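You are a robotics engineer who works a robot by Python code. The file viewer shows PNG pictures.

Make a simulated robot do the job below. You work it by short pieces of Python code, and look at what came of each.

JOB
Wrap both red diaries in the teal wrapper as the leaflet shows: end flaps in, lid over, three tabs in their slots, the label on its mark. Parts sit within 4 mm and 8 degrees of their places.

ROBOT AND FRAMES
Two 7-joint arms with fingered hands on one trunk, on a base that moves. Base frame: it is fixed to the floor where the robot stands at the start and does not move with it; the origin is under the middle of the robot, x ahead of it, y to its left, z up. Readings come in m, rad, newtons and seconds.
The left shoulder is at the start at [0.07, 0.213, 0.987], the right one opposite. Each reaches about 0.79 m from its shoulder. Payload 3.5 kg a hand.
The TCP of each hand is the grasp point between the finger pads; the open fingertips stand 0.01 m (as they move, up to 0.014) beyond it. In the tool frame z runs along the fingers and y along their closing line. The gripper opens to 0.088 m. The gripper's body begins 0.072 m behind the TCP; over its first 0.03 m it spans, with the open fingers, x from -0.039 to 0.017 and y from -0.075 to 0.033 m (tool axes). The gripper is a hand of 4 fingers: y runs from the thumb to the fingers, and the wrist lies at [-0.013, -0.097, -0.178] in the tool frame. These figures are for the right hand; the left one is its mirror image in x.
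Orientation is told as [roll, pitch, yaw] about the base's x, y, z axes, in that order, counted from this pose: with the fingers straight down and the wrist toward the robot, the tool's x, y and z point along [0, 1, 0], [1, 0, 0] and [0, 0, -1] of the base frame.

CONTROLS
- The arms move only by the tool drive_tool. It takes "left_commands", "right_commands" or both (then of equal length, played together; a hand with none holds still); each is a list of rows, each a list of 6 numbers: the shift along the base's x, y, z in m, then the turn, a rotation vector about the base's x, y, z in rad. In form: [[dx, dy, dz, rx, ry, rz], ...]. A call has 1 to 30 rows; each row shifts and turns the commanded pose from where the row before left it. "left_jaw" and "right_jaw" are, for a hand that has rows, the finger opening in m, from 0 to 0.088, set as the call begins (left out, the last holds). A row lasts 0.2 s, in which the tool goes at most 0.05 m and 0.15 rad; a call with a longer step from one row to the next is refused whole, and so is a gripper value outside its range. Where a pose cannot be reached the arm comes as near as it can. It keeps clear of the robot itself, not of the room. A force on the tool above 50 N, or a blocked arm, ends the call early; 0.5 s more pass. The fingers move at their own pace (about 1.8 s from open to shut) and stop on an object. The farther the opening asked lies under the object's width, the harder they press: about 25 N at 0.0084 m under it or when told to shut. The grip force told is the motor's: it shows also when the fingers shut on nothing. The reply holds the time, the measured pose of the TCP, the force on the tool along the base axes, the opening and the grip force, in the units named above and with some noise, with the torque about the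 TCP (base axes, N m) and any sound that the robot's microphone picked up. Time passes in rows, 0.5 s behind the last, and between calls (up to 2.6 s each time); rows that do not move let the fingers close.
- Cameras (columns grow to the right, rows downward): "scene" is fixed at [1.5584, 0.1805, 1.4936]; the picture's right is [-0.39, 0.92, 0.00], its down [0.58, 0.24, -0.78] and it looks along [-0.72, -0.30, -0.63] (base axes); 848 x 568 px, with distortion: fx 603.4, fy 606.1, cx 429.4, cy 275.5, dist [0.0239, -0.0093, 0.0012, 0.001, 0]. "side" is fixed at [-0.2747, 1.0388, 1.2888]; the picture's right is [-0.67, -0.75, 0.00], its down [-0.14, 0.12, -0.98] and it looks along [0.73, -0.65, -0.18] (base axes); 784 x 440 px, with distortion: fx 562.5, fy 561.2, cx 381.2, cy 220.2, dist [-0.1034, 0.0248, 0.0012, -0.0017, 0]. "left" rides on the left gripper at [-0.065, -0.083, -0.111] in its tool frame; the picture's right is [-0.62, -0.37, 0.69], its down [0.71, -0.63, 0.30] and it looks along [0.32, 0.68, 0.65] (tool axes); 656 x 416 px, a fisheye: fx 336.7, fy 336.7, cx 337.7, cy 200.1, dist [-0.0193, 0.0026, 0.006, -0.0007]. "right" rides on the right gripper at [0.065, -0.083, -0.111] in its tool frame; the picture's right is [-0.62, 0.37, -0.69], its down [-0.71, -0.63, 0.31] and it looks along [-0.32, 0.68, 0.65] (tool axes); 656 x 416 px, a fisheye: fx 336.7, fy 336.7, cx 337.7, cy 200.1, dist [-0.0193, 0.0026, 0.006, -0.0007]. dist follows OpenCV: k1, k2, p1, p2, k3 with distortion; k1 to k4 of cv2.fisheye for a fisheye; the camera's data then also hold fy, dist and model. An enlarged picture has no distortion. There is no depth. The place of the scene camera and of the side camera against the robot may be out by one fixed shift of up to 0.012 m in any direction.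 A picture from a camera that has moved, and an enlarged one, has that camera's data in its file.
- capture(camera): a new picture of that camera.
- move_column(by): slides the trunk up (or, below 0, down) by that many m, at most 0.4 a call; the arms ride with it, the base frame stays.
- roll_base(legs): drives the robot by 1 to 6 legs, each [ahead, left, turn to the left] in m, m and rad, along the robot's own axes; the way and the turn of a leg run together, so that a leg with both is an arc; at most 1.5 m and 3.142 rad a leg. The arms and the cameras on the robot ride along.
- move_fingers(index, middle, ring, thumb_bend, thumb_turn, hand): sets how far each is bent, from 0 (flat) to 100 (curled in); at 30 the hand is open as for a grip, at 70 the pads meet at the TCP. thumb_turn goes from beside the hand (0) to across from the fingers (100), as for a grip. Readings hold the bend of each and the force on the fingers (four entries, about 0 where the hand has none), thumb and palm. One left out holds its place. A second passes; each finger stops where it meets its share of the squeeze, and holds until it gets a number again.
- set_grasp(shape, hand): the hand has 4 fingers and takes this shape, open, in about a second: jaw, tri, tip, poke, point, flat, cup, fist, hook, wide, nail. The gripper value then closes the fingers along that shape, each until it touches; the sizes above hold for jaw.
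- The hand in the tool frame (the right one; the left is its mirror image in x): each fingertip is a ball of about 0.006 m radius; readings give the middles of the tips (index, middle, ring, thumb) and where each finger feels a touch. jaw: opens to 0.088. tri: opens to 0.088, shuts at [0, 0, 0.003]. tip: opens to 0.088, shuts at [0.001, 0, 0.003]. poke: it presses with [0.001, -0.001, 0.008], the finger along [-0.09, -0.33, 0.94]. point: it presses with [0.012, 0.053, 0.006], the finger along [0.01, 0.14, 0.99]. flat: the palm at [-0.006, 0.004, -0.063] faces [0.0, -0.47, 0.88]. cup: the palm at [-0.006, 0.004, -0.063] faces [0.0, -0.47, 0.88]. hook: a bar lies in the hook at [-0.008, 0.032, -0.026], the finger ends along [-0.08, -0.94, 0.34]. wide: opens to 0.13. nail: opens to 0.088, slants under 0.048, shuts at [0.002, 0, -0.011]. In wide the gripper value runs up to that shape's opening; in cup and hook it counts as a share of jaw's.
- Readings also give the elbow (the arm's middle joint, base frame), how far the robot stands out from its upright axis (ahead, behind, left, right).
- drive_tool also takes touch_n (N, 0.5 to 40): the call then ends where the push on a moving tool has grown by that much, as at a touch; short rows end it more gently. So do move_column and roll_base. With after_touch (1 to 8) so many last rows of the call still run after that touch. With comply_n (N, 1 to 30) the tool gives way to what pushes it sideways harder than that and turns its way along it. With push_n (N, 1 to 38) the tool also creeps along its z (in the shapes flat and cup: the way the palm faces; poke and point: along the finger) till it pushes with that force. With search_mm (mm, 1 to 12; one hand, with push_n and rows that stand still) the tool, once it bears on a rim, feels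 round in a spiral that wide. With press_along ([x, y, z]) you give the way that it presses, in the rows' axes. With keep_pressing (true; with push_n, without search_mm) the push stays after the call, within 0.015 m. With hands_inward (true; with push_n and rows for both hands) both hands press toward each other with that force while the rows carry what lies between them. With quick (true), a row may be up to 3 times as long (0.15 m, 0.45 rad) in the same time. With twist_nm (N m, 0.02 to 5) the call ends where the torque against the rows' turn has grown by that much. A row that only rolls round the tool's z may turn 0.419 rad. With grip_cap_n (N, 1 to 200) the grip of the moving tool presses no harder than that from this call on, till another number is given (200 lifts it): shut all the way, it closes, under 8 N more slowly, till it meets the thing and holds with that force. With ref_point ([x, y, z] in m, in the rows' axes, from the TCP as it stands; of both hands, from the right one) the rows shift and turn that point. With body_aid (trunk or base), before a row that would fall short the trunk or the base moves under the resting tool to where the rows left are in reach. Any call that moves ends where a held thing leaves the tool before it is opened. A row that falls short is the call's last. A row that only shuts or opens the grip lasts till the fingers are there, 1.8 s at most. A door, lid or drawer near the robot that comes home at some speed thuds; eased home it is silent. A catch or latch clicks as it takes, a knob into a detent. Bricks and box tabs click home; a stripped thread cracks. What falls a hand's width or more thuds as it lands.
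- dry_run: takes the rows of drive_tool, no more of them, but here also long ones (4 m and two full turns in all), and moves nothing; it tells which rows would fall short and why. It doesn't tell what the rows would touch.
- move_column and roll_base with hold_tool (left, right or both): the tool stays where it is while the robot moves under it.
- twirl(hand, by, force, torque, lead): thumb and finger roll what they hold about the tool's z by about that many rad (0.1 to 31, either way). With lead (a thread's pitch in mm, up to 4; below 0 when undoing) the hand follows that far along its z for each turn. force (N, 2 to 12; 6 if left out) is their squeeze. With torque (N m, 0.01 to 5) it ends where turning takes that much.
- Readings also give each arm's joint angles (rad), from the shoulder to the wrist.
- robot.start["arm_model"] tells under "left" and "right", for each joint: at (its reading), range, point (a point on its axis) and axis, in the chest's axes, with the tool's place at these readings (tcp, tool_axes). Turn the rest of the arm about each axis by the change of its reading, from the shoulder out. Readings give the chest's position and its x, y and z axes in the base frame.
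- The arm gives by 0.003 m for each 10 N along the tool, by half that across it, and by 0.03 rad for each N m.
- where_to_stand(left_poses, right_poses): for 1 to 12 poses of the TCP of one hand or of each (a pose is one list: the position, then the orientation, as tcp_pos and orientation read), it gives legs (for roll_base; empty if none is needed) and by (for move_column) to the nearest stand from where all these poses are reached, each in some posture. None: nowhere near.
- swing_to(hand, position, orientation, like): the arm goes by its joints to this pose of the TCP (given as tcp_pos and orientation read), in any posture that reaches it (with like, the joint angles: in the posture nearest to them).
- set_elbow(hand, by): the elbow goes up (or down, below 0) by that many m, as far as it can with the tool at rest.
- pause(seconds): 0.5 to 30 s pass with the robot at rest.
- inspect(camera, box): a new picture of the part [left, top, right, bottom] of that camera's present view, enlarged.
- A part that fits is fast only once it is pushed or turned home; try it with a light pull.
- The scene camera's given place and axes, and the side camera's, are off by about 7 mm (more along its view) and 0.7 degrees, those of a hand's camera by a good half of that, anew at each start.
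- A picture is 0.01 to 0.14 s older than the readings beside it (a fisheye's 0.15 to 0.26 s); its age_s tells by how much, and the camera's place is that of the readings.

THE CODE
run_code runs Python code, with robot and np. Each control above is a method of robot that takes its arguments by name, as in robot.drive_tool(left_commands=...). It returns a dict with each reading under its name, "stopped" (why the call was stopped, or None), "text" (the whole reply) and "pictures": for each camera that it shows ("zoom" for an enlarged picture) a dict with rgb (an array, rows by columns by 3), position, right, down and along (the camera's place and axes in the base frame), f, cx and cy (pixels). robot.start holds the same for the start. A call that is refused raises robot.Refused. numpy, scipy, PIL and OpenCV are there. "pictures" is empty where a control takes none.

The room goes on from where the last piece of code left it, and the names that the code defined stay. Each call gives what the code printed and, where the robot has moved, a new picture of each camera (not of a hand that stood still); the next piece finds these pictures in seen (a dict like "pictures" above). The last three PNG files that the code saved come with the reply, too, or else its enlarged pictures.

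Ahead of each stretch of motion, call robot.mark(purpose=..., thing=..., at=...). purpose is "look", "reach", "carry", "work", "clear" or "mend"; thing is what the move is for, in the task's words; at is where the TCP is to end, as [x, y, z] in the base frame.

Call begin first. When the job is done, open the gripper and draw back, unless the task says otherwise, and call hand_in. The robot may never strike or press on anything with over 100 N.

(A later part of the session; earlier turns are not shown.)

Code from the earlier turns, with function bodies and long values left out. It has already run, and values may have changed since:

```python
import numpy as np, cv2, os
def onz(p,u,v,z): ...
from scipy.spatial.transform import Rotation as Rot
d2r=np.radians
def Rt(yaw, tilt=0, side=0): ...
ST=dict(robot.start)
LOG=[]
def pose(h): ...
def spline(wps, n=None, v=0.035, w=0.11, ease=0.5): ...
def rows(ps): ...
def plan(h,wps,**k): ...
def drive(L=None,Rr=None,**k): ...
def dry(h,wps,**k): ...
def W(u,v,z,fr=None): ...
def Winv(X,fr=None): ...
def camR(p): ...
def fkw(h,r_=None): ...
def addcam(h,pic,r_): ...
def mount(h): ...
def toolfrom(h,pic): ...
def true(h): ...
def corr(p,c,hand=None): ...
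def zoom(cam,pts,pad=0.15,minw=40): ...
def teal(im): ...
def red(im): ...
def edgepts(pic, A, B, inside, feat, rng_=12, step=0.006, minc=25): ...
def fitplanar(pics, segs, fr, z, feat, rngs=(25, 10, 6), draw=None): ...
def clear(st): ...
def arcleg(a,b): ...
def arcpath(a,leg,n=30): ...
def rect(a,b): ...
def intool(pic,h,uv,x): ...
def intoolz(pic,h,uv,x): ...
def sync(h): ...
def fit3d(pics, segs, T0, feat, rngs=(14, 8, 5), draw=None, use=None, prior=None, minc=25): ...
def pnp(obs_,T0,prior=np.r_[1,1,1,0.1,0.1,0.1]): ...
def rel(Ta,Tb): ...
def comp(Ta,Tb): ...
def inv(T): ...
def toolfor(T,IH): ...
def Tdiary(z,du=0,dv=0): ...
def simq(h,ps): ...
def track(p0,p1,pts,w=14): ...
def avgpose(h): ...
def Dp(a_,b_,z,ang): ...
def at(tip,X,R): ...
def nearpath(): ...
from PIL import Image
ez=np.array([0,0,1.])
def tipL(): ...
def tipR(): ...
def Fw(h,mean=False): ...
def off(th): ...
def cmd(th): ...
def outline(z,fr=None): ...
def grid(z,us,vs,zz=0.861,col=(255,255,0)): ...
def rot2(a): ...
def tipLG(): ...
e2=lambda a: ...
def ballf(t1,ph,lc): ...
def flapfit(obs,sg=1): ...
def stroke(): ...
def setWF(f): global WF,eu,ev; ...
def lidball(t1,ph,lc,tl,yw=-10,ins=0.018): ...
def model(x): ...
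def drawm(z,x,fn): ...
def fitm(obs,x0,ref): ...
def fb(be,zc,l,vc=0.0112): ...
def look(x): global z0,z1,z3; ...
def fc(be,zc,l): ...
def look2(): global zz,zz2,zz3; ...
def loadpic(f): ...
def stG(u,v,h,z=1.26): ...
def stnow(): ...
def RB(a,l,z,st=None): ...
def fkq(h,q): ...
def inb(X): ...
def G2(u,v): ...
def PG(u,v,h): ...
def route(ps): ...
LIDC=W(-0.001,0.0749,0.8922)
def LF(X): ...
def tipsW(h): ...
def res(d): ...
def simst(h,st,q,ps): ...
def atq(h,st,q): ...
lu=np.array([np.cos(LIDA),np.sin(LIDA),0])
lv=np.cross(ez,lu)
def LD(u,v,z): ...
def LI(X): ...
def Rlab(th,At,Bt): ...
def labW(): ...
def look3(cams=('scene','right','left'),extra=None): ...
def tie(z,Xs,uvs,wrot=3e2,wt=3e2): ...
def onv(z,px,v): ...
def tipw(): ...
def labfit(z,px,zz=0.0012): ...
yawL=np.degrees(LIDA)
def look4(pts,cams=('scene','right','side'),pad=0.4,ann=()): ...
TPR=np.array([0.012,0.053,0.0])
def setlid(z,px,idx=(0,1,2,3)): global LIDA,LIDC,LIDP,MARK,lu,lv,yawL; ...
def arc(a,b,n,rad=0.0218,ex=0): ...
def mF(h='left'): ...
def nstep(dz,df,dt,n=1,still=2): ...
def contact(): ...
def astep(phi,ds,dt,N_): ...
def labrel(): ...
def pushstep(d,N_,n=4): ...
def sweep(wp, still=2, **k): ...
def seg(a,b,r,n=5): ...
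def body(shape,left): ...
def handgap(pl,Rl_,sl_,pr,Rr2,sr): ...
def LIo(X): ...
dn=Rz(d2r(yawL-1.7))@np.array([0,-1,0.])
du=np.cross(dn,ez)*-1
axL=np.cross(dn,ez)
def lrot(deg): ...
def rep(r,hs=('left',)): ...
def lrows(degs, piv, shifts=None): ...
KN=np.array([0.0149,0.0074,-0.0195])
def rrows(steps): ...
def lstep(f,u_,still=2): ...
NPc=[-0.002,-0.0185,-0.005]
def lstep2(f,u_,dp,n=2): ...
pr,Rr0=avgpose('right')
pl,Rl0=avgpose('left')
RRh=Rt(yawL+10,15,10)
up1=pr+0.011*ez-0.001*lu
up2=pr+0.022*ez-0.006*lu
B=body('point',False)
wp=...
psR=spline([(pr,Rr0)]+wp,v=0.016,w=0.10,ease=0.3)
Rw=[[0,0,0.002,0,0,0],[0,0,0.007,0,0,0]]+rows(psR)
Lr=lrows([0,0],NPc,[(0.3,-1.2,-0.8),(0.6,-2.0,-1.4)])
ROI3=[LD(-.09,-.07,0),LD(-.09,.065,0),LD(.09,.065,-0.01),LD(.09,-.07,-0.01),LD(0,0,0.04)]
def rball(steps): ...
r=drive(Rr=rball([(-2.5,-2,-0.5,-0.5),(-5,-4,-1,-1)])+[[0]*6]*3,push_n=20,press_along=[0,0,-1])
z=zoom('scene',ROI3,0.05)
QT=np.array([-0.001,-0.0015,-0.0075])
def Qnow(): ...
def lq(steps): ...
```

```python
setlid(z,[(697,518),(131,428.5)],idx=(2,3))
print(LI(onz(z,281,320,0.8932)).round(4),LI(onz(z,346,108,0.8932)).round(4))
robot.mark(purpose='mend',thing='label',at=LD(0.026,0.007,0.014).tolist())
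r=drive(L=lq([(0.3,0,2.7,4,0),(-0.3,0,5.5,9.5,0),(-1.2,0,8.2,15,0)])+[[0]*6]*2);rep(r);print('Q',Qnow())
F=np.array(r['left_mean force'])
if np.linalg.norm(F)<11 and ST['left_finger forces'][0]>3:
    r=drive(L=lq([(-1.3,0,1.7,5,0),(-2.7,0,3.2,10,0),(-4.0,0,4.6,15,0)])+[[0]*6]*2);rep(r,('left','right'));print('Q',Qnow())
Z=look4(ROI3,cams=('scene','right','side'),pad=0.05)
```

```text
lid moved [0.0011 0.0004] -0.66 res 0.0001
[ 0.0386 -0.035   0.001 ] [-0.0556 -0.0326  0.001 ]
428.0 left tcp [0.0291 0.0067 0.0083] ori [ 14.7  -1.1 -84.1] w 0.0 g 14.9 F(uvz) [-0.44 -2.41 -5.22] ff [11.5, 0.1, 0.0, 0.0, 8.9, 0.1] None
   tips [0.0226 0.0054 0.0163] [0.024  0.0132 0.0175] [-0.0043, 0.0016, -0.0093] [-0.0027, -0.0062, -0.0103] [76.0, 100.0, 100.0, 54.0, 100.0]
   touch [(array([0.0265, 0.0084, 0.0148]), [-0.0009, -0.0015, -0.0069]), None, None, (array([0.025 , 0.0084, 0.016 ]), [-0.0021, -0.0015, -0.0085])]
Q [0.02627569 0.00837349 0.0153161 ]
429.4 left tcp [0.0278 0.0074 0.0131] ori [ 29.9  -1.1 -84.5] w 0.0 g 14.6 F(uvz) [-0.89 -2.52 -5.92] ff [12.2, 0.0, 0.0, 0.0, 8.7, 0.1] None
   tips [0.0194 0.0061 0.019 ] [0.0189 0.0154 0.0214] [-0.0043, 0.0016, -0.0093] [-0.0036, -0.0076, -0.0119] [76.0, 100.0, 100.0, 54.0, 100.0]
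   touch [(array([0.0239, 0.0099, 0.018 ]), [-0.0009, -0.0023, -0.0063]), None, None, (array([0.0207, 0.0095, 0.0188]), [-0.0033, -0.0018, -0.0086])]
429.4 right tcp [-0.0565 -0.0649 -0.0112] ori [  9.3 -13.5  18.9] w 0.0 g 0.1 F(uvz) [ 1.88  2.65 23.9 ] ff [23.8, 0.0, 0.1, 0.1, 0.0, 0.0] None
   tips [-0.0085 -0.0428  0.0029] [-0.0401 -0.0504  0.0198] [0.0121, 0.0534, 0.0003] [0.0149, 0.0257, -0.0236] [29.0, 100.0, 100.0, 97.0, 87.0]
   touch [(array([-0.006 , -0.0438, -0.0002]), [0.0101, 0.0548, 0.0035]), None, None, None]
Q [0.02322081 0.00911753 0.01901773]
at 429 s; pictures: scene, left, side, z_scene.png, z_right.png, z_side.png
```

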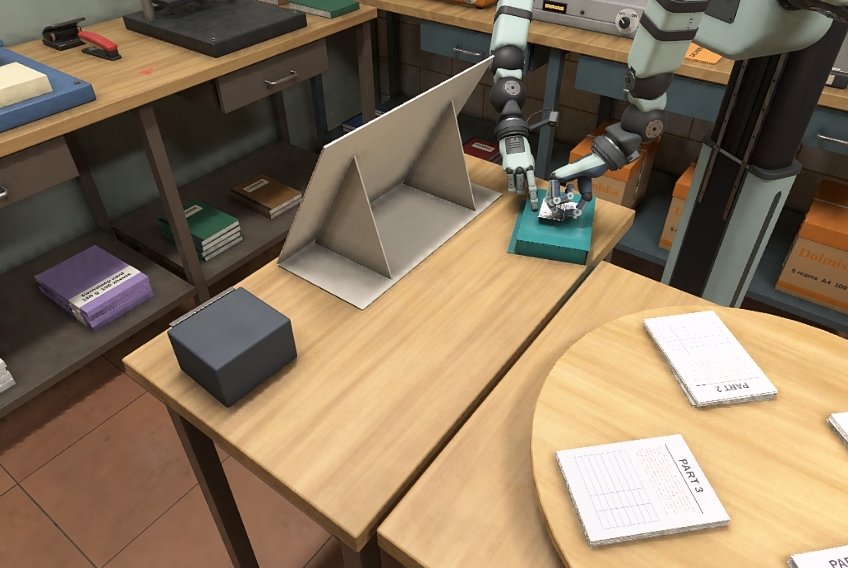

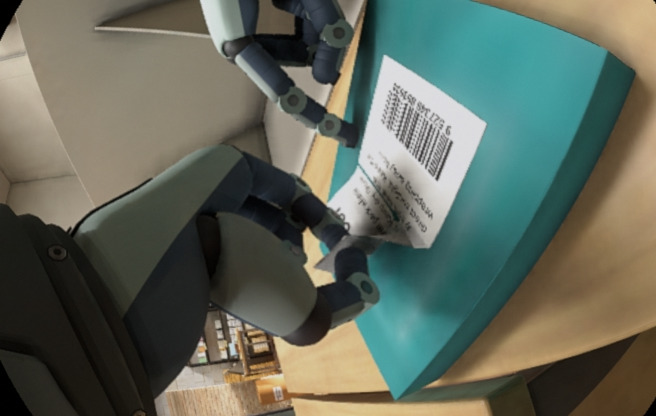

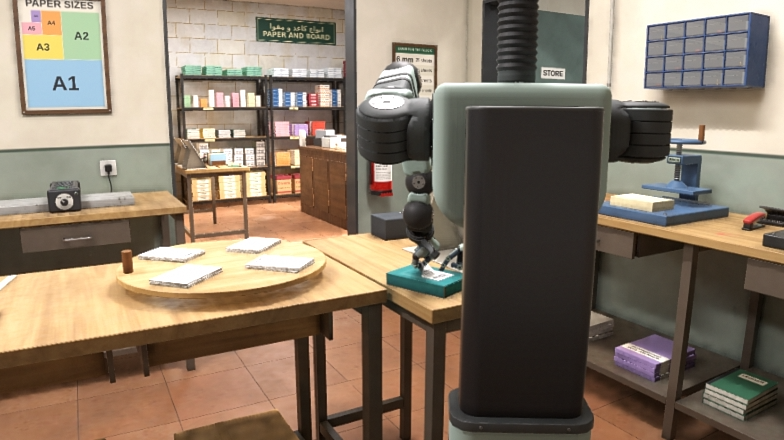

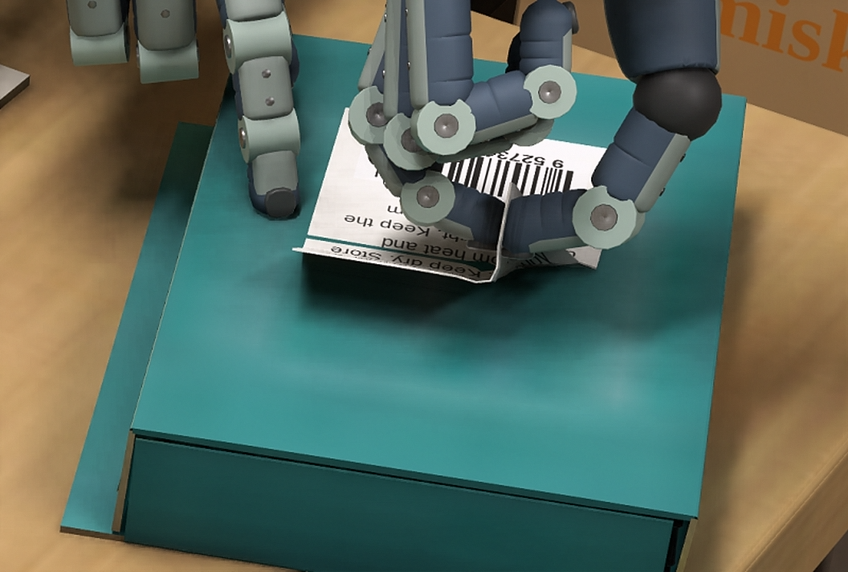

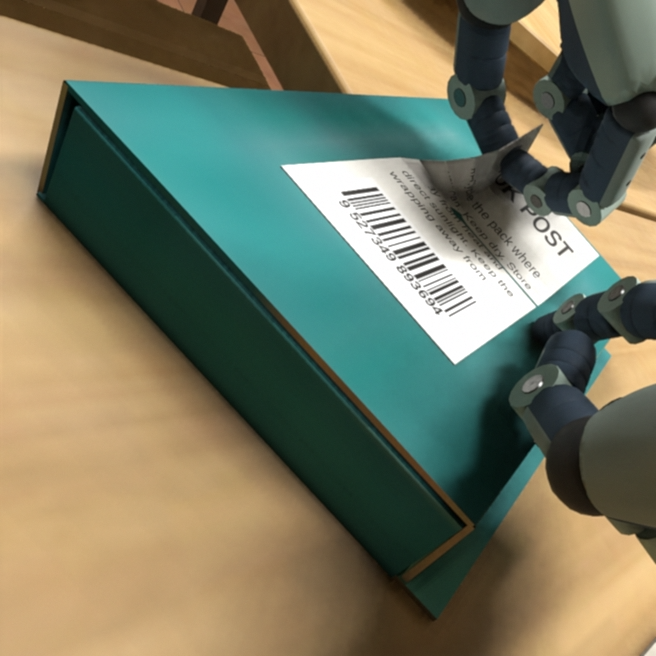

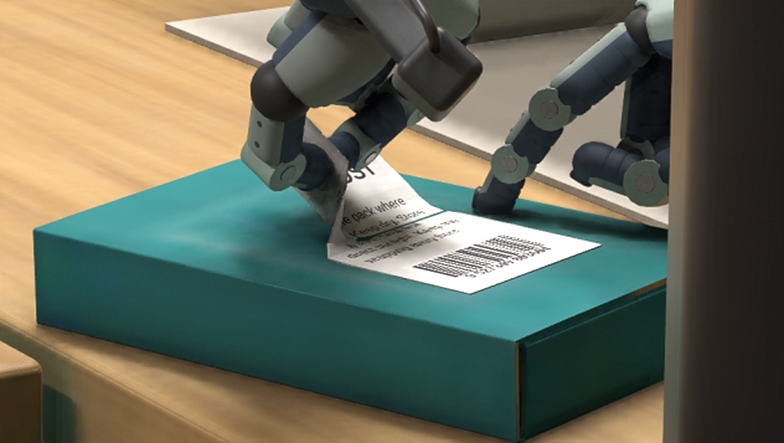

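```python
r=drive(L=lq([(-1.3,-0.6,3,2,0),(-2.8,-1.2,6,4,0),(-4.4,-1.5,9,6,0)])+[[0]*6]*2);rep(r);print('Q',Qnow())
F=np.array(r['left_mean force'])
if np.linalg.norm(F)<11 and ST['left_finger forces'][0]>3:
    r=drive(L=lq([(-1.8,0,3.6,1.5,0),(-4.0,0,7.2,3,0),(-6.4,0,10.6,4,0)])+[[0]*6]*2);rep(r,('left','right'));print('Q',Qnow())
Z=look4(ROI3,cams=('scene','right','side'),pad=0.05)
```

```text
430.5 left tcp [0.0239 0.0059 0.0217] ori [ 35.6  -1.1 -84.6] w 0.0 g 14.9 F(uvz) [ -0.98  -2.08 -12.77] ff [13.4, 0.0, 0.0, 0.0, 11.5, 0.0] None
   tips [0.0149 0.0047 0.0268] [0.0147 0.014  0.0269] [-0.0043, 0.0016, -0.0093] [-0.0046, -0.0077, -0.0098] [76.0, 100.0, 100.0, 55.0, 100.0]
   touch [(array([0.0196, 0.0085, 0.0269]), [-0.0005, -0.0023, -0.0068]), None, None, (array([0.0154, 0.0096, 0.0257]), [-0.0046, -0.0033, -0.0083])]
Q [0.01872848 0.00771665 0.02721697]
at 431 s; pictures: scene, left, side, z_scene.png, z_right.png, z_side.png
```

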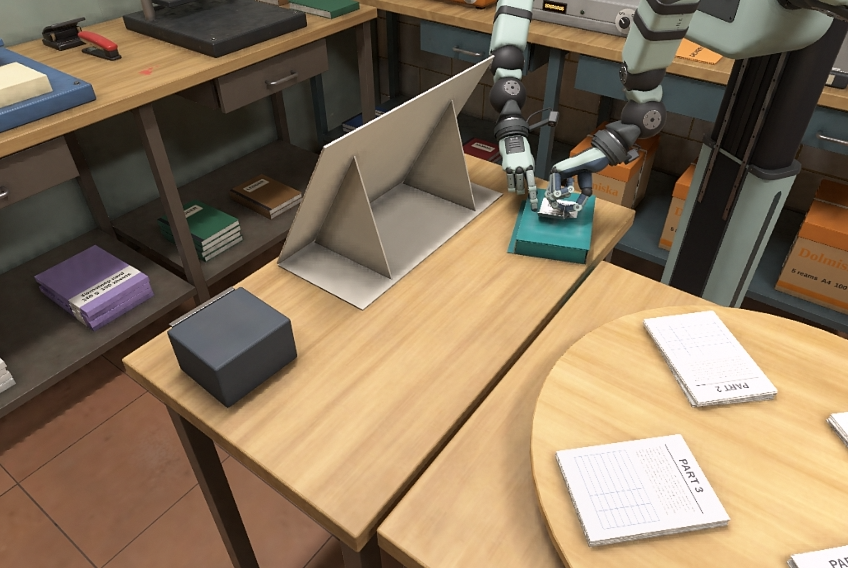

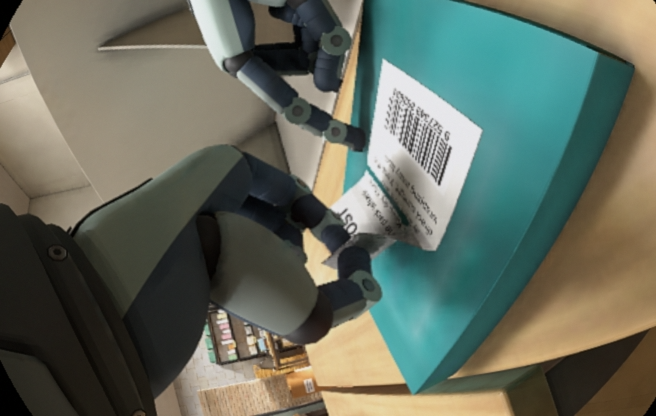

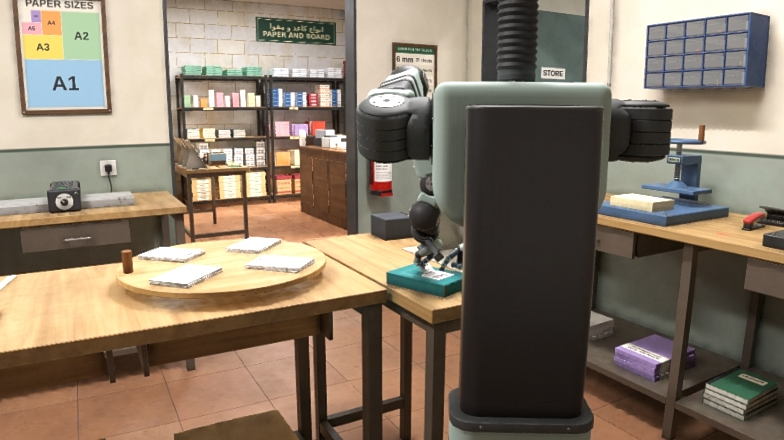

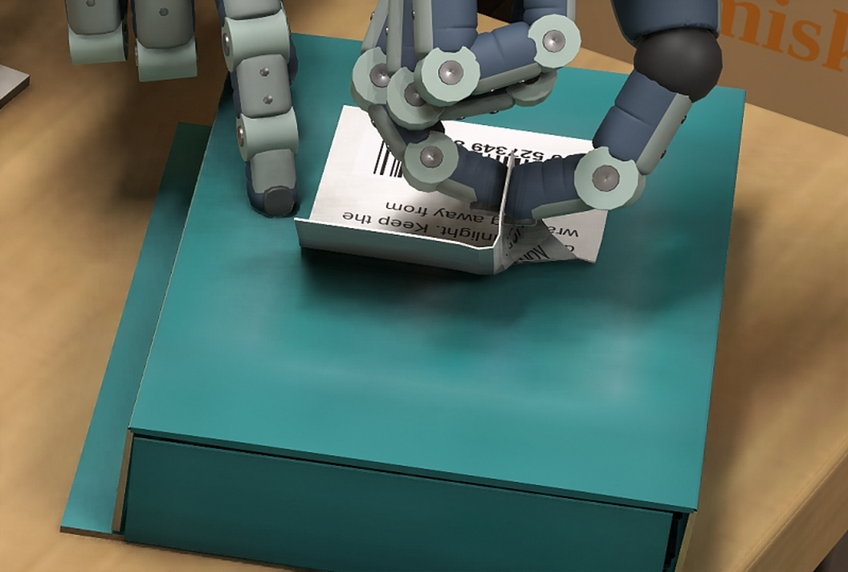

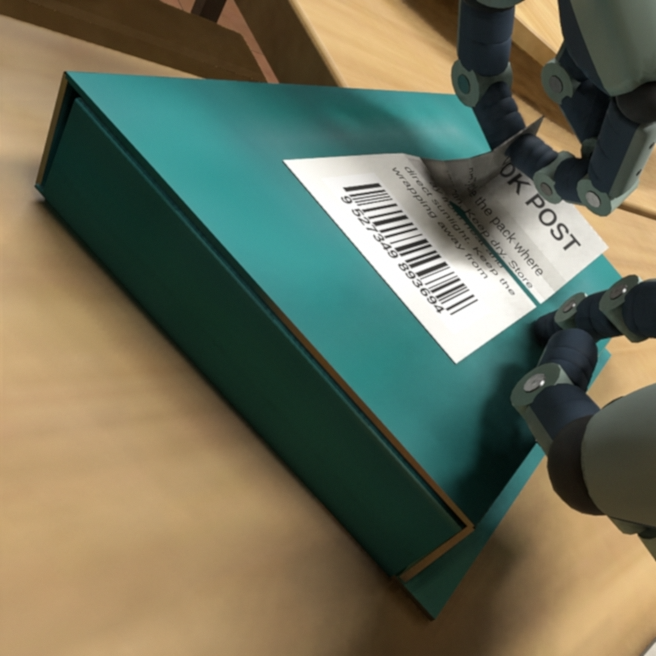

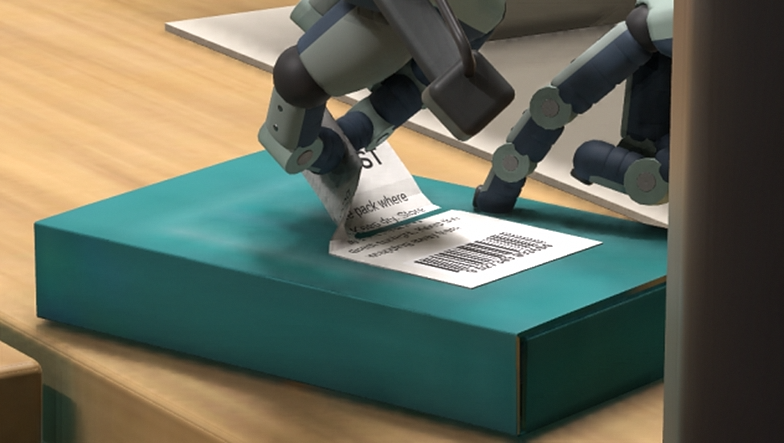

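```python
ks=[k for k in LOG[-1] if 'torq' in k];print(ks)
for r_ in LOG[-8:]:
    print(r_['t'],{k:r_.get(k) for k in ks if 'left' in k},r_.get('left_mean force'),r_.get('right_mean force'),r_['right_contact_force'])
print('du',du,'dn',dn)
Z=look4([LD(-0.005,0.03,0),LD(0.035,0.03,0),LD(0.035,-0.01,0.045),LD(-0.005,-0.01,0.045)],cams=('scene','left','side'),pad=0.1)
```

```text
['left_wrist_torque', 'right_wrist_torque']
417.0 {'left_wrist_torque': [-0.01, 0.02, 0.0]} None None [-2.9, -1.2, 18.9]
420.0 {'left_wrist_torque': [0.0, 0.05, -0.02]} [-0.55, -3.41, -2.69] [-1.87, -0.03, 17.79] [-3.1, 0.0, 17.9]
423.4 {'left_wrist_torque': [0.02, 0.01, 0.01]} None None [-0.1, -0.6, 0.7]
425.1 {'left_wrist_torque': [0.0, 0.01, 0.03]} [3.79, 0.45, -0.51] [-7.02, -3.18, 14.76] [-9.2, -3.4, 18.4]
426.6 {'left_wrist_torque': [0.0, -0.01, 0.04]} [3.11, -0.97, -0.34] [-4.58, 0.21, 21.9] [-3.9, 0.4, 22.6]
428.0 {'left_wrist_torque': [-0.02, -0.03, -0.01]} [-0.13, -2.45, -5.22] [-0.01, 2.15, 23.05] [0.0, 2.7, 23.0]
429.4 {'left_wrist_torque': [-0.01, 0.0, 0.02]} [-0.56, -2.61, -5.92] [1.53, 2.87, 23.9] [1.7, 3.5, 23.5]
430.5 {'left_wrist_torque': [-0.03, -0.12, -0.02]} [-0.71, -2.19, -12.77] [1.64, 2.68, 24.78] [0.8, 1.6, 24.6]
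du [ 0.99408102  0.10864129 -0.        ] dn [ 0.10864129 -0.99408102  0.        ]
at 431 s; pictures: z_scene.png, z_left.png, z_side.png
```

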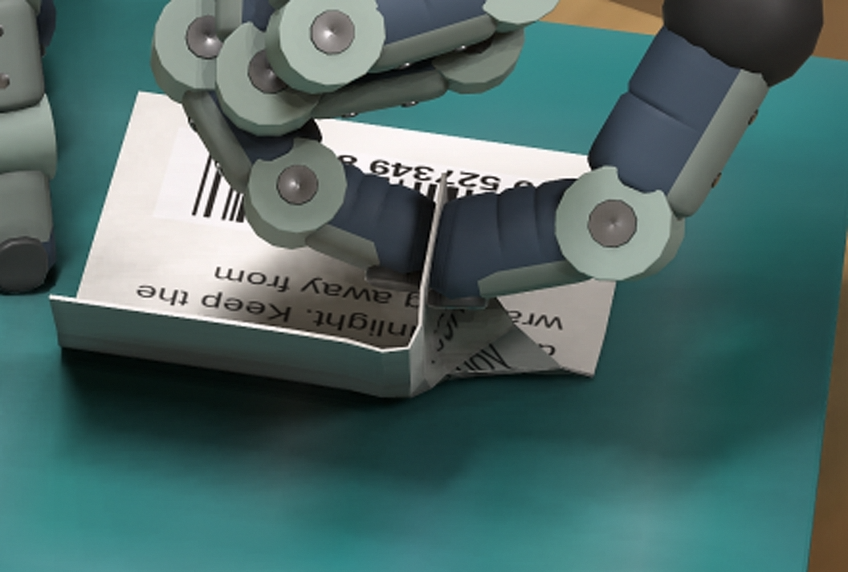

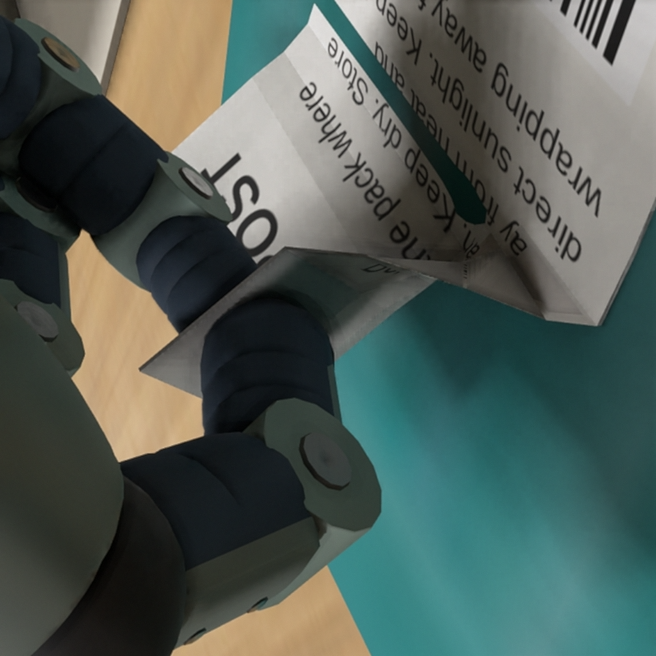

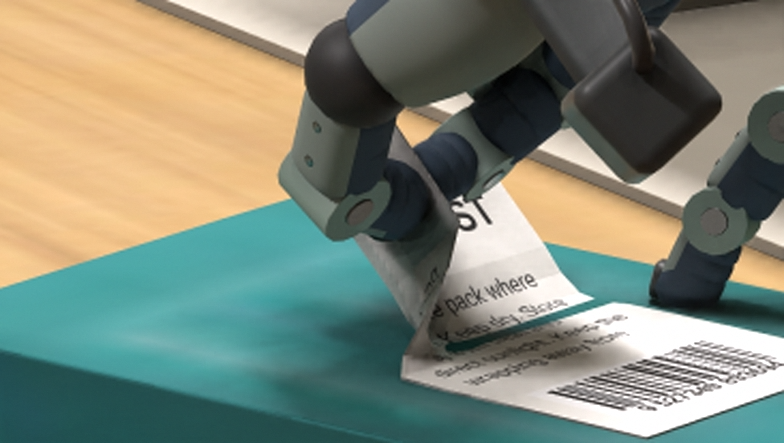

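```python
def tq():
    p,R=avgpose('left');r_=R@QT;F=np.array(LOG[-1].get('left_mean force',ST['left_contact_force']));T=np.array(ST['left_wrist_torque'])-np.cross(r_,F)
    print('   Q',Qnow().round(4),'pinch torque uvz',np.array([T@lu,T@lv,T[2]]).round(3))
for i in range(2):
    r=drive(L=[[0]*6]*8,grip_cap_n=26);rep(r);tq()
Z=look4(ROI3,cams=('scene','left','side'),pad=0.05)
```

```text
432.2 left tcp [0.0231 0.0058 0.0219] ori [ 35.6  -1.1 -84.6] w 0.0 g 25.2 F(uvz) [ -2.85  -1.41 -12.5 ] ff [21.6, 0.0, 0.1, 0.1, 19.8, 0.0] None
   tips [0.0142 0.0046 0.027 ] [0.014  0.0139 0.027 ] [-0.0043, 0.0016, -0.0093] [-0.0046, -0.0077, -0.0098] [76.0, 100.0, 100.0, 55.0, 100.0]
   touch [(array([0.0186, 0.0085, 0.0254]), [-0.0017, -0.0025, -0.0056]), None, None, (array([0.0162, 0.0088, 0.0258]), [-0.0034, -0.0027, -0.0073])]
   Q [0.018  0.0076 0.0274] pinch torque uvz [ 0.013 -0.011 -0.062]
434.0 left tcp [0.0236 0.0059 0.0218] ori [ 35.6  -1.1 -84.6] w 0.0 g 25.4 F(uvz) [ -3.15  -1.18 -12.5 ] ff [22.2, 0.0, 0.1, 0.0, 21.0, 0.1] None
   tips [0.0147 0.0047 0.0269] [0.015  0.0126 0.027 ] [-0.0043, 0.0016, -0.0093] [-0.0041, -0.0063, -0.0095] [76.0, 100.0, 100.0, 55.0, 100.0]
   touch [(array([0.0189, 0.0079, 0.0267]), [-0.0011, -0.0018, -0.0068]), None, None, (array([0.0177, 0.0098, 0.025 ]), [-0.003, -0.0036, -0.0062])]
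   Q [0.0185 0.0077 0.0273] pinch torque uvz [ 0.004 -0.008 -0.062]
at 434 s; pictures: scene, right, side, z_scene.png, z_left.png, z_side.png
```

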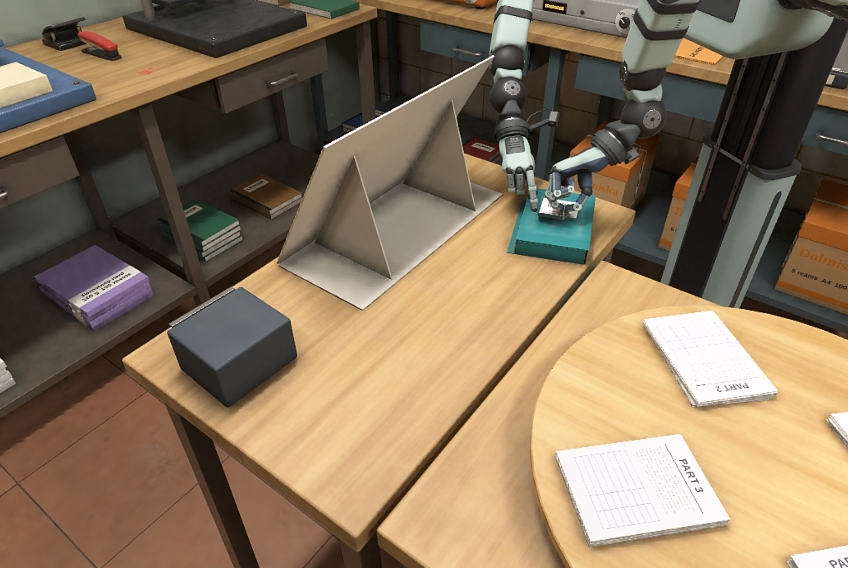

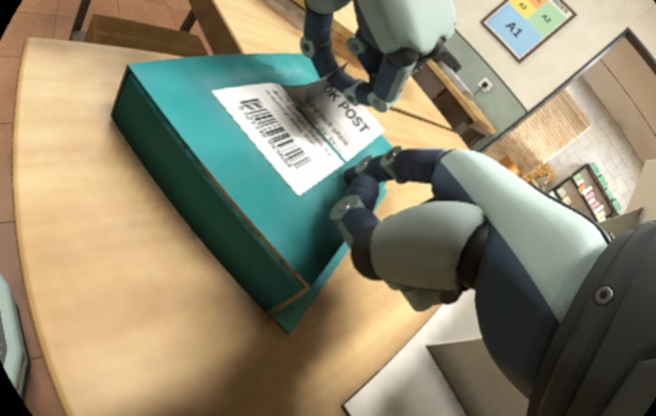

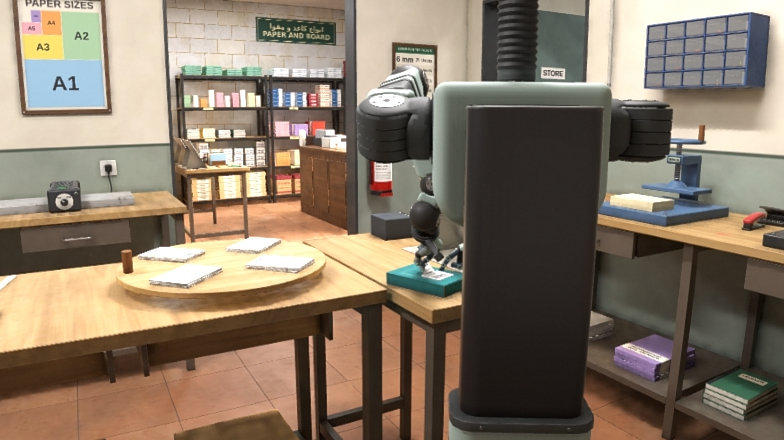

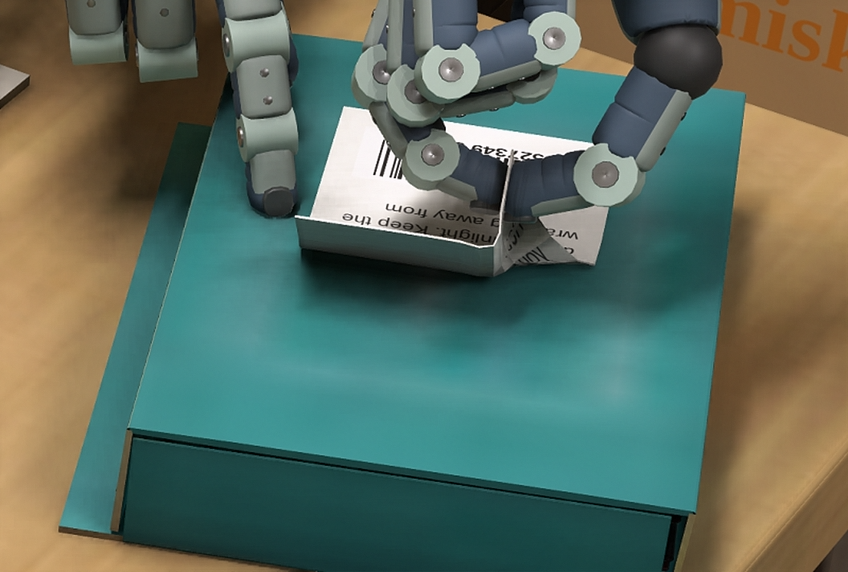

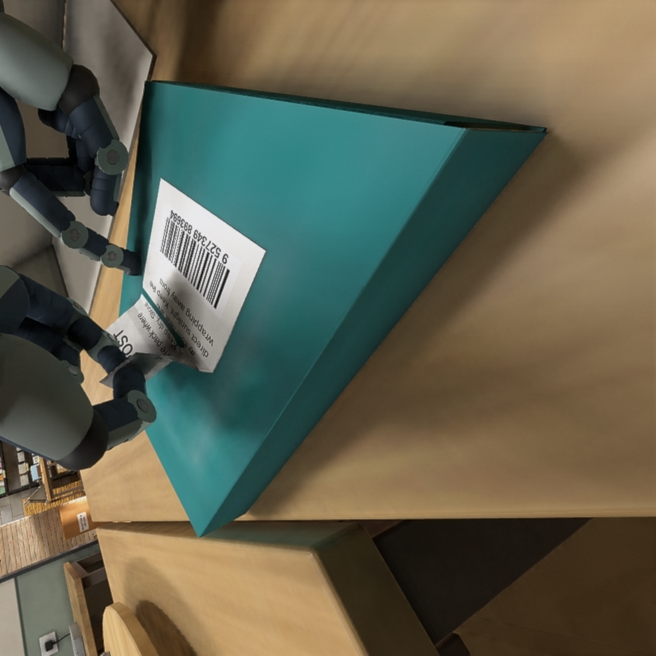

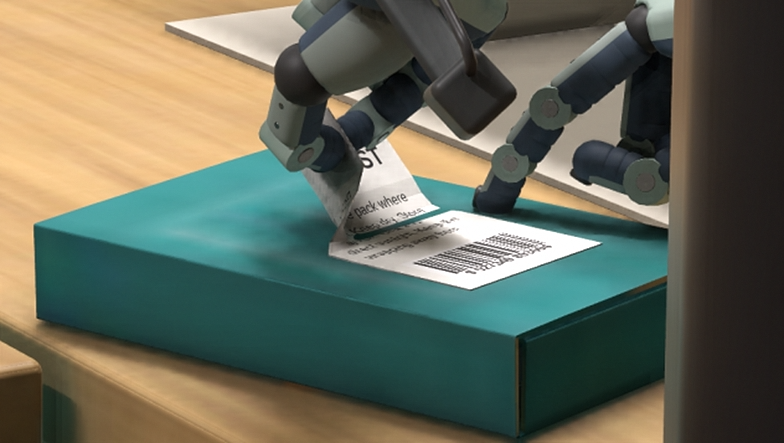

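```python
r=drive(L=lq([(2.2,0,-0.7,-4,0),(4.6,0,-1.6,-8,0),(7.2,-0.2,-2.8,-13,0),(10.0,-0.4,-4.4,-18,0)])+[[0]*6]*3);rep(r,('left','right'));tq()
Z=look4(ROI3,cams=('scene','left','side'),pad=0.05)
```

```text
435.4 left tcp [0.0308 0.0056 0.0196] ori [ 17.7  -1.2 -83.9] w 0.0 g 25.5 F(uvz) [-1.98  0.4  -0.37] ff [22.9, 0.0, 0.0, 0.0, 23.2, 0.1] None
   tips [0.0239 0.0043 0.0272] [0.0245 0.0113 0.0296] [-0.0043, 0.0016, -0.0093] [-0.0031, -0.0053, -0.0115] [76.0, 100.0, 100.0, 54.0, 100.0]
   touch [(array([0.0268, 0.0078, 0.0266]), [-0.0017, -0.0019, -0.0079]), None, None, (array([0.0282, 0.0079, 0.0263]), [-0.0005, -0.0021, -0.0072])]
435.4 right tcp [-0.0559 -0.0652 -0.0108] ori [  9.3 -13.5  18.7] w 0.0806 g 0.0 F(uvz) [ 2.62  1.55 24.32] ff [24.1, 0.0, 0.0, 0.0, 0.1, 0.1] None
   tips [-0.0092 -0.0437  0.0032] [-0.0395 -0.0508  0.0203] [0.0121, 0.0519, 0.0001] [0.0149, 0.0257, -0.0236] [29.0, 100.0, 100.0, 97.0, 87.0]
   touch [(array([-0.0052, -0.0442, -0.0002]), [0.0101, 0.0548, 0.0041]), None, None, None]
   Q [0.0276 0.0073 0.0265] pinch torque uvz [0.036 0.031 0.028]
at 435 s; pictures: scene, left, side, z_scene.png, z_left.png, z_side.png
```

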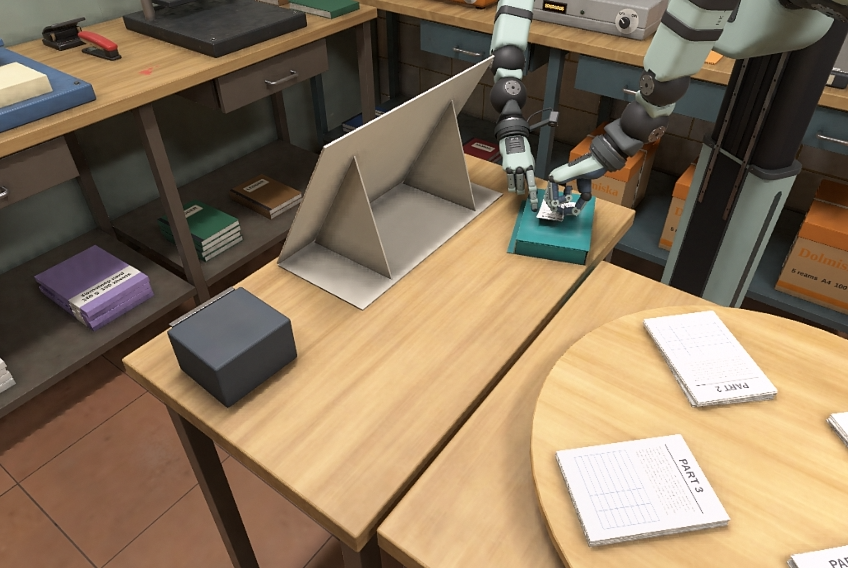

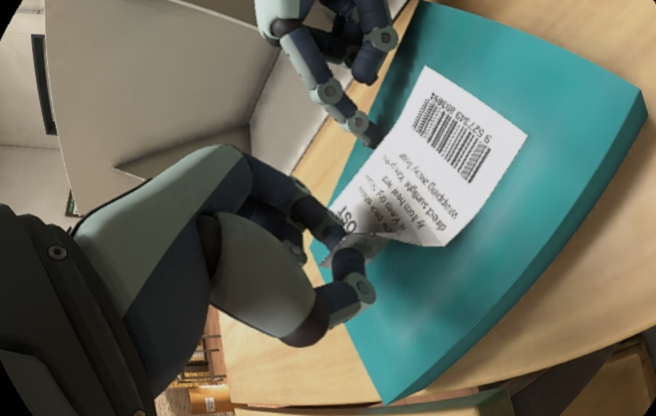

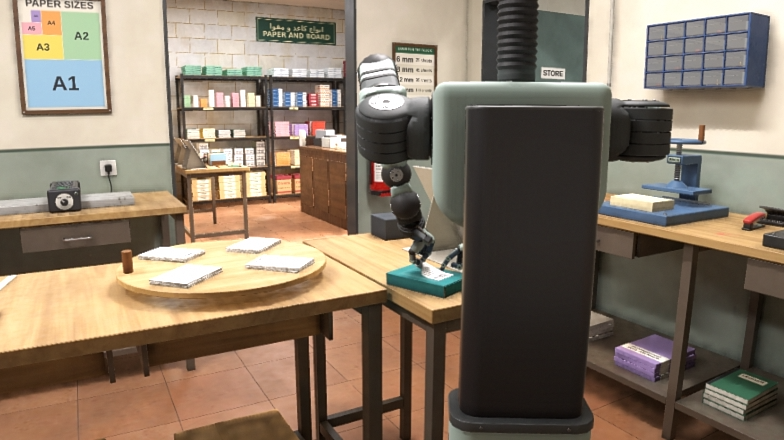

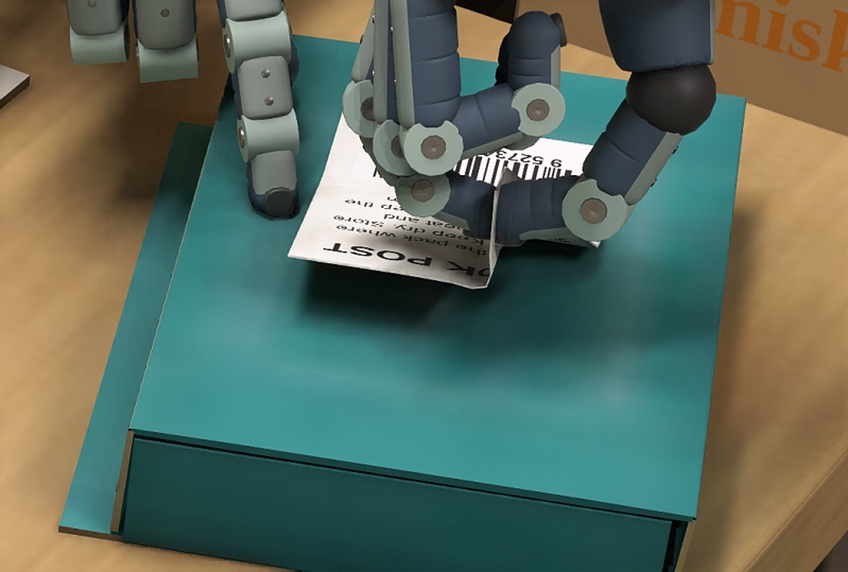

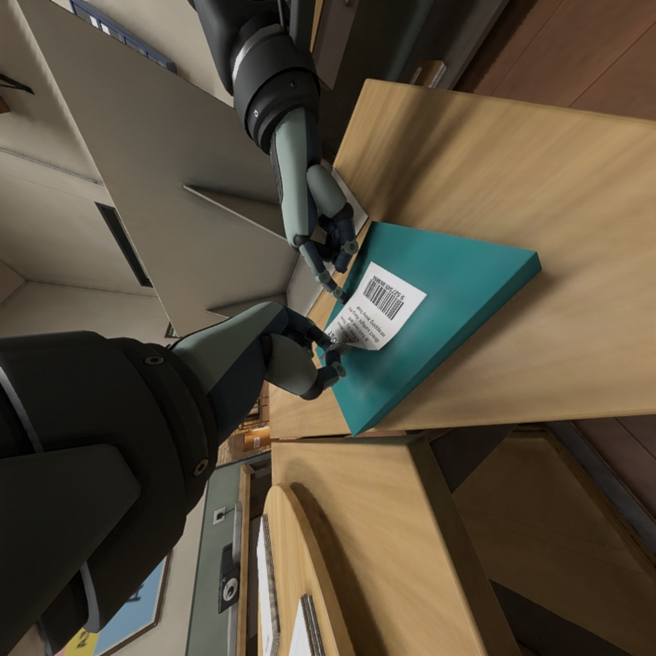

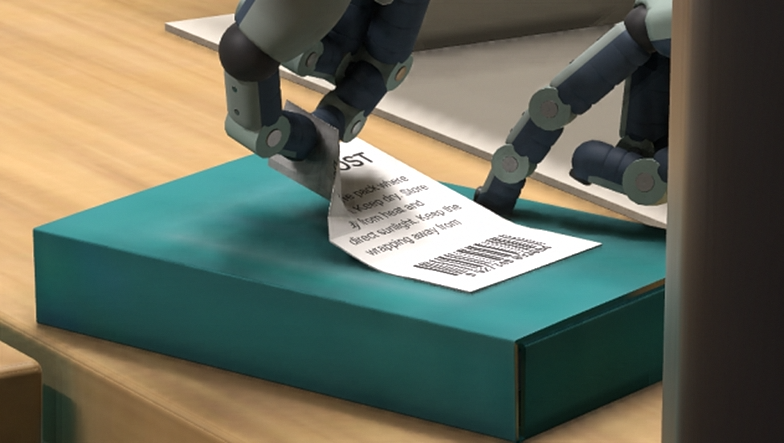

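```python
r=drive(L=lq([(2,0.3,0.3,0,0),(4,0.6,0.6,0,0)])+[[0]*6]*3);rep(r,('left','right'));tq()
NE=[LD(-.065,-.04,0),LD(-.065,.04,0),LD(-.02,.04,0.01),LD(-.02,-.04,0.01)]
Z=look4(ROI3,cams=('scene','right','side'),pad=0.05)
```

```text
436.5 left tcp [0.0319 0.0061 0.0198] ori [ 17.5  -1.3 -83.9] w 0.0 g 25.1 F(uvz) [-6.11  0.34 -2.21] ff [23.8, 0.1, 0.1, 0.0, 23.3, 0.0] None
   tips [0.0249 0.0048 0.0274] [0.0265 0.0129 0.0292] [-0.0043, 0.0016, -0.0093] [-0.0024, -0.0065, -0.0108] [76.0, 100.0, 100.0, 54.0, 100.0]
   touch [(array([0.0277, 0.0082, 0.0255]), [-0.0023, -0.0019, -0.0068]), None, None, (array([0.0286, 0.009 , 0.0265]), [-0.0011, -0.0027, -0.0075])]
436.5 right tcp [-0.0563 -0.0647 -0.0108] ori [  9.3 -13.5  18.7] w 0.0806 g 0.1 F(uvz) [ 3.82  2.36 23.34] ff [23.5, 0.0, 0.1, 0.0, 0.0, 0.1] None
   tips [-0.0084 -0.0433  0.0032] [-0.0398 -0.0503  0.0202] [0.0116, 0.053, 0.0003] [0.0149, 0.0257, -0.0236] [29.0, 100.0, 100.0, 97.0, 87.0]
   touch [(array([-0.005 , -0.0451,  0.0002]), [0.0086, 0.0552, 0.0034]), None, None, None]
   Q [0.0287 0.0078 0.0266] pinch torque uvz [-0.021  0.072  0.011]
at 437 s; pictures: scene, side, z_scene.png, z_right.png, z_side.png
```

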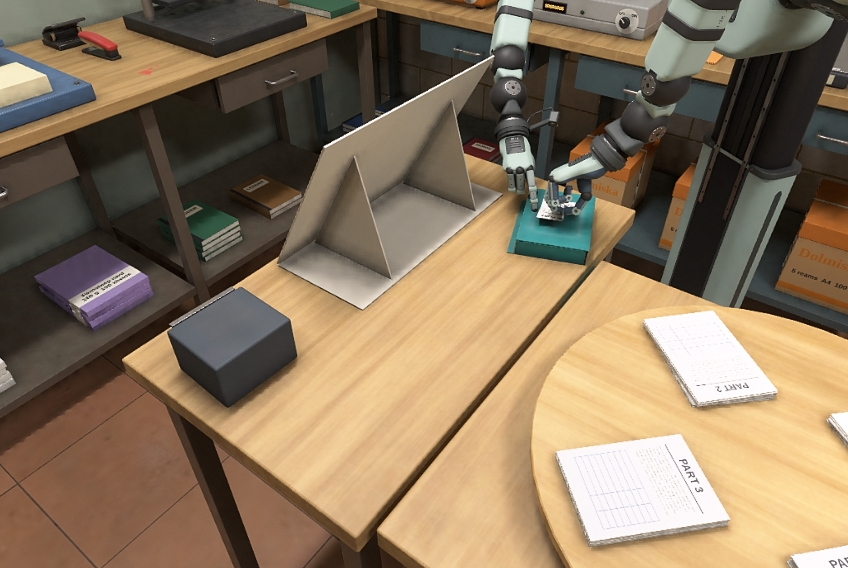

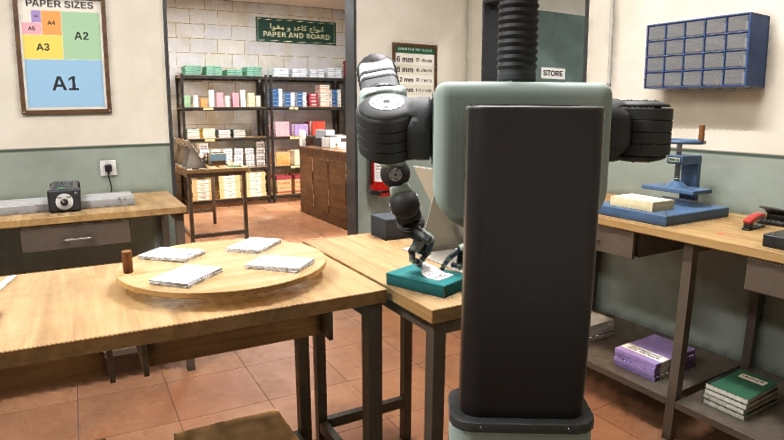

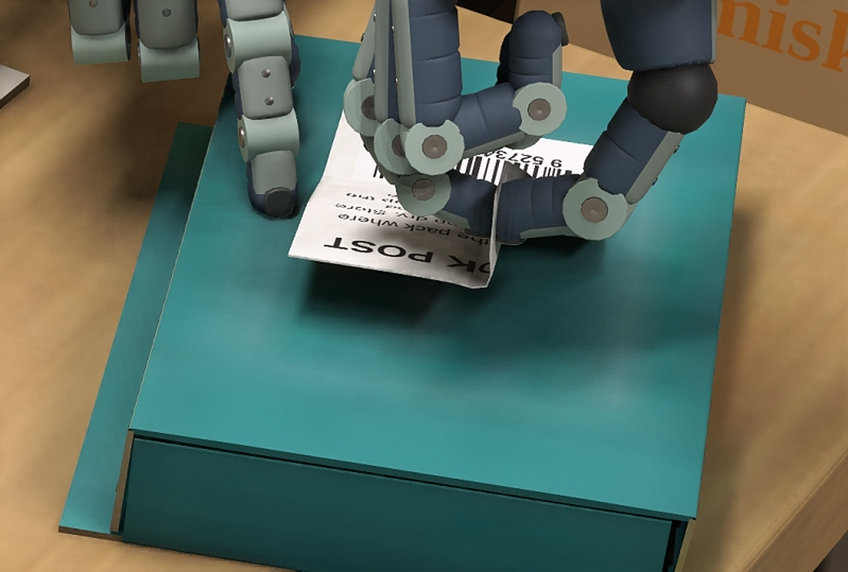

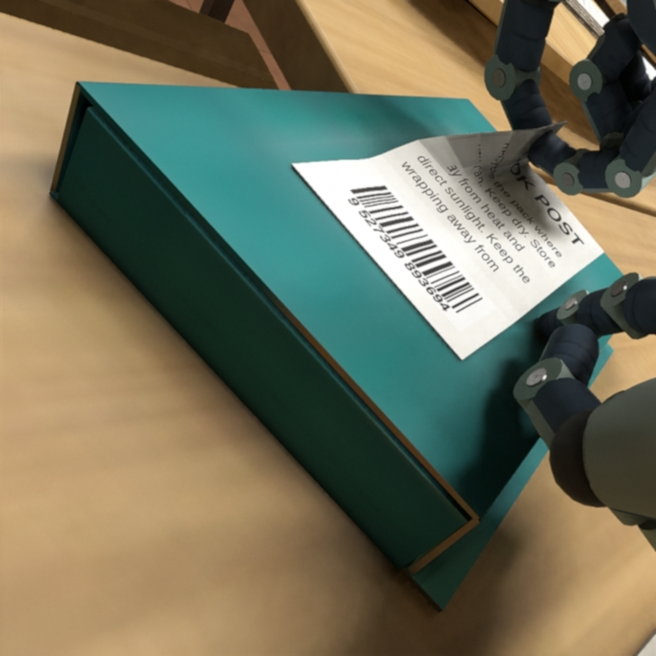

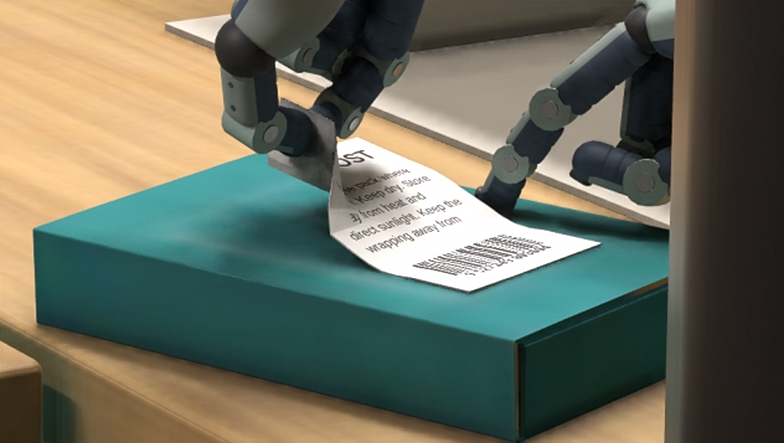

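```python
r=drive(L=lq([(1.2,0.2,2.0,1.5,0),(2.4,0.4,4.0,3,0)])+[[0]*6]*3);rep(r,('left','right'));tq()
Z=look4(ROI3,cams=('scene','right','side'),pad=0.05)
```

```text
438.2 left tcp [0.0386 0.006  0.0238] ori [ 20.6  -0.9 -84.1] w 0.0 g 25.3 F(uvz) [ 0.09 -0.3  -0.09] ff [23.2, 0.0, 0.1, 0.0, 23.4, 0.0] None
   tips [0.0313 0.0047 0.031 ] [0.0322 0.0118 0.033 ] [-0.0043, 0.0016, -0.0093] [-0.0029, -0.0055, -0.011] [76.0, 100.0, 100.0, 54.0, 100.0]
   touch [(array([0.0349, 0.0076, 0.0308]), [-0.0011, -0.0014, -0.0079]), None, None, (array([0.0352, 0.0082, 0.0306]), [-0.0009, -0.002, -0.0076])]
438.2 right tcp [-0.0556 -0.065  -0.0107] ori [  9.3 -13.6  18.7] w 0.0806 g 0.0 F(uvz) [ 2.81  2.27 24.52] ff [24.5, 0.1, 0.1, 0.1, 0.0, 0.0] None
   tips [-0.0085 -0.0442  0.0033] [-0.0392 -0.0506  0.0203] [0.0112, 0.0521, 0.0001] [0.0149, 0.0257, -0.0236] [30.0, 100.0, 100.0, 97.0, 87.0]
   touch [(array([-0.0045, -0.0453, -0.0002]), [0.0087, 0.0549, 0.004]), None, None, None]
   Q [0.0351 0.0077 0.0305] pinch torque uvz [-0.022  0.002 -0.001]
at 438 s; pictures: scene, left, side, z_scene.png, z_right.png, z_side.png
```

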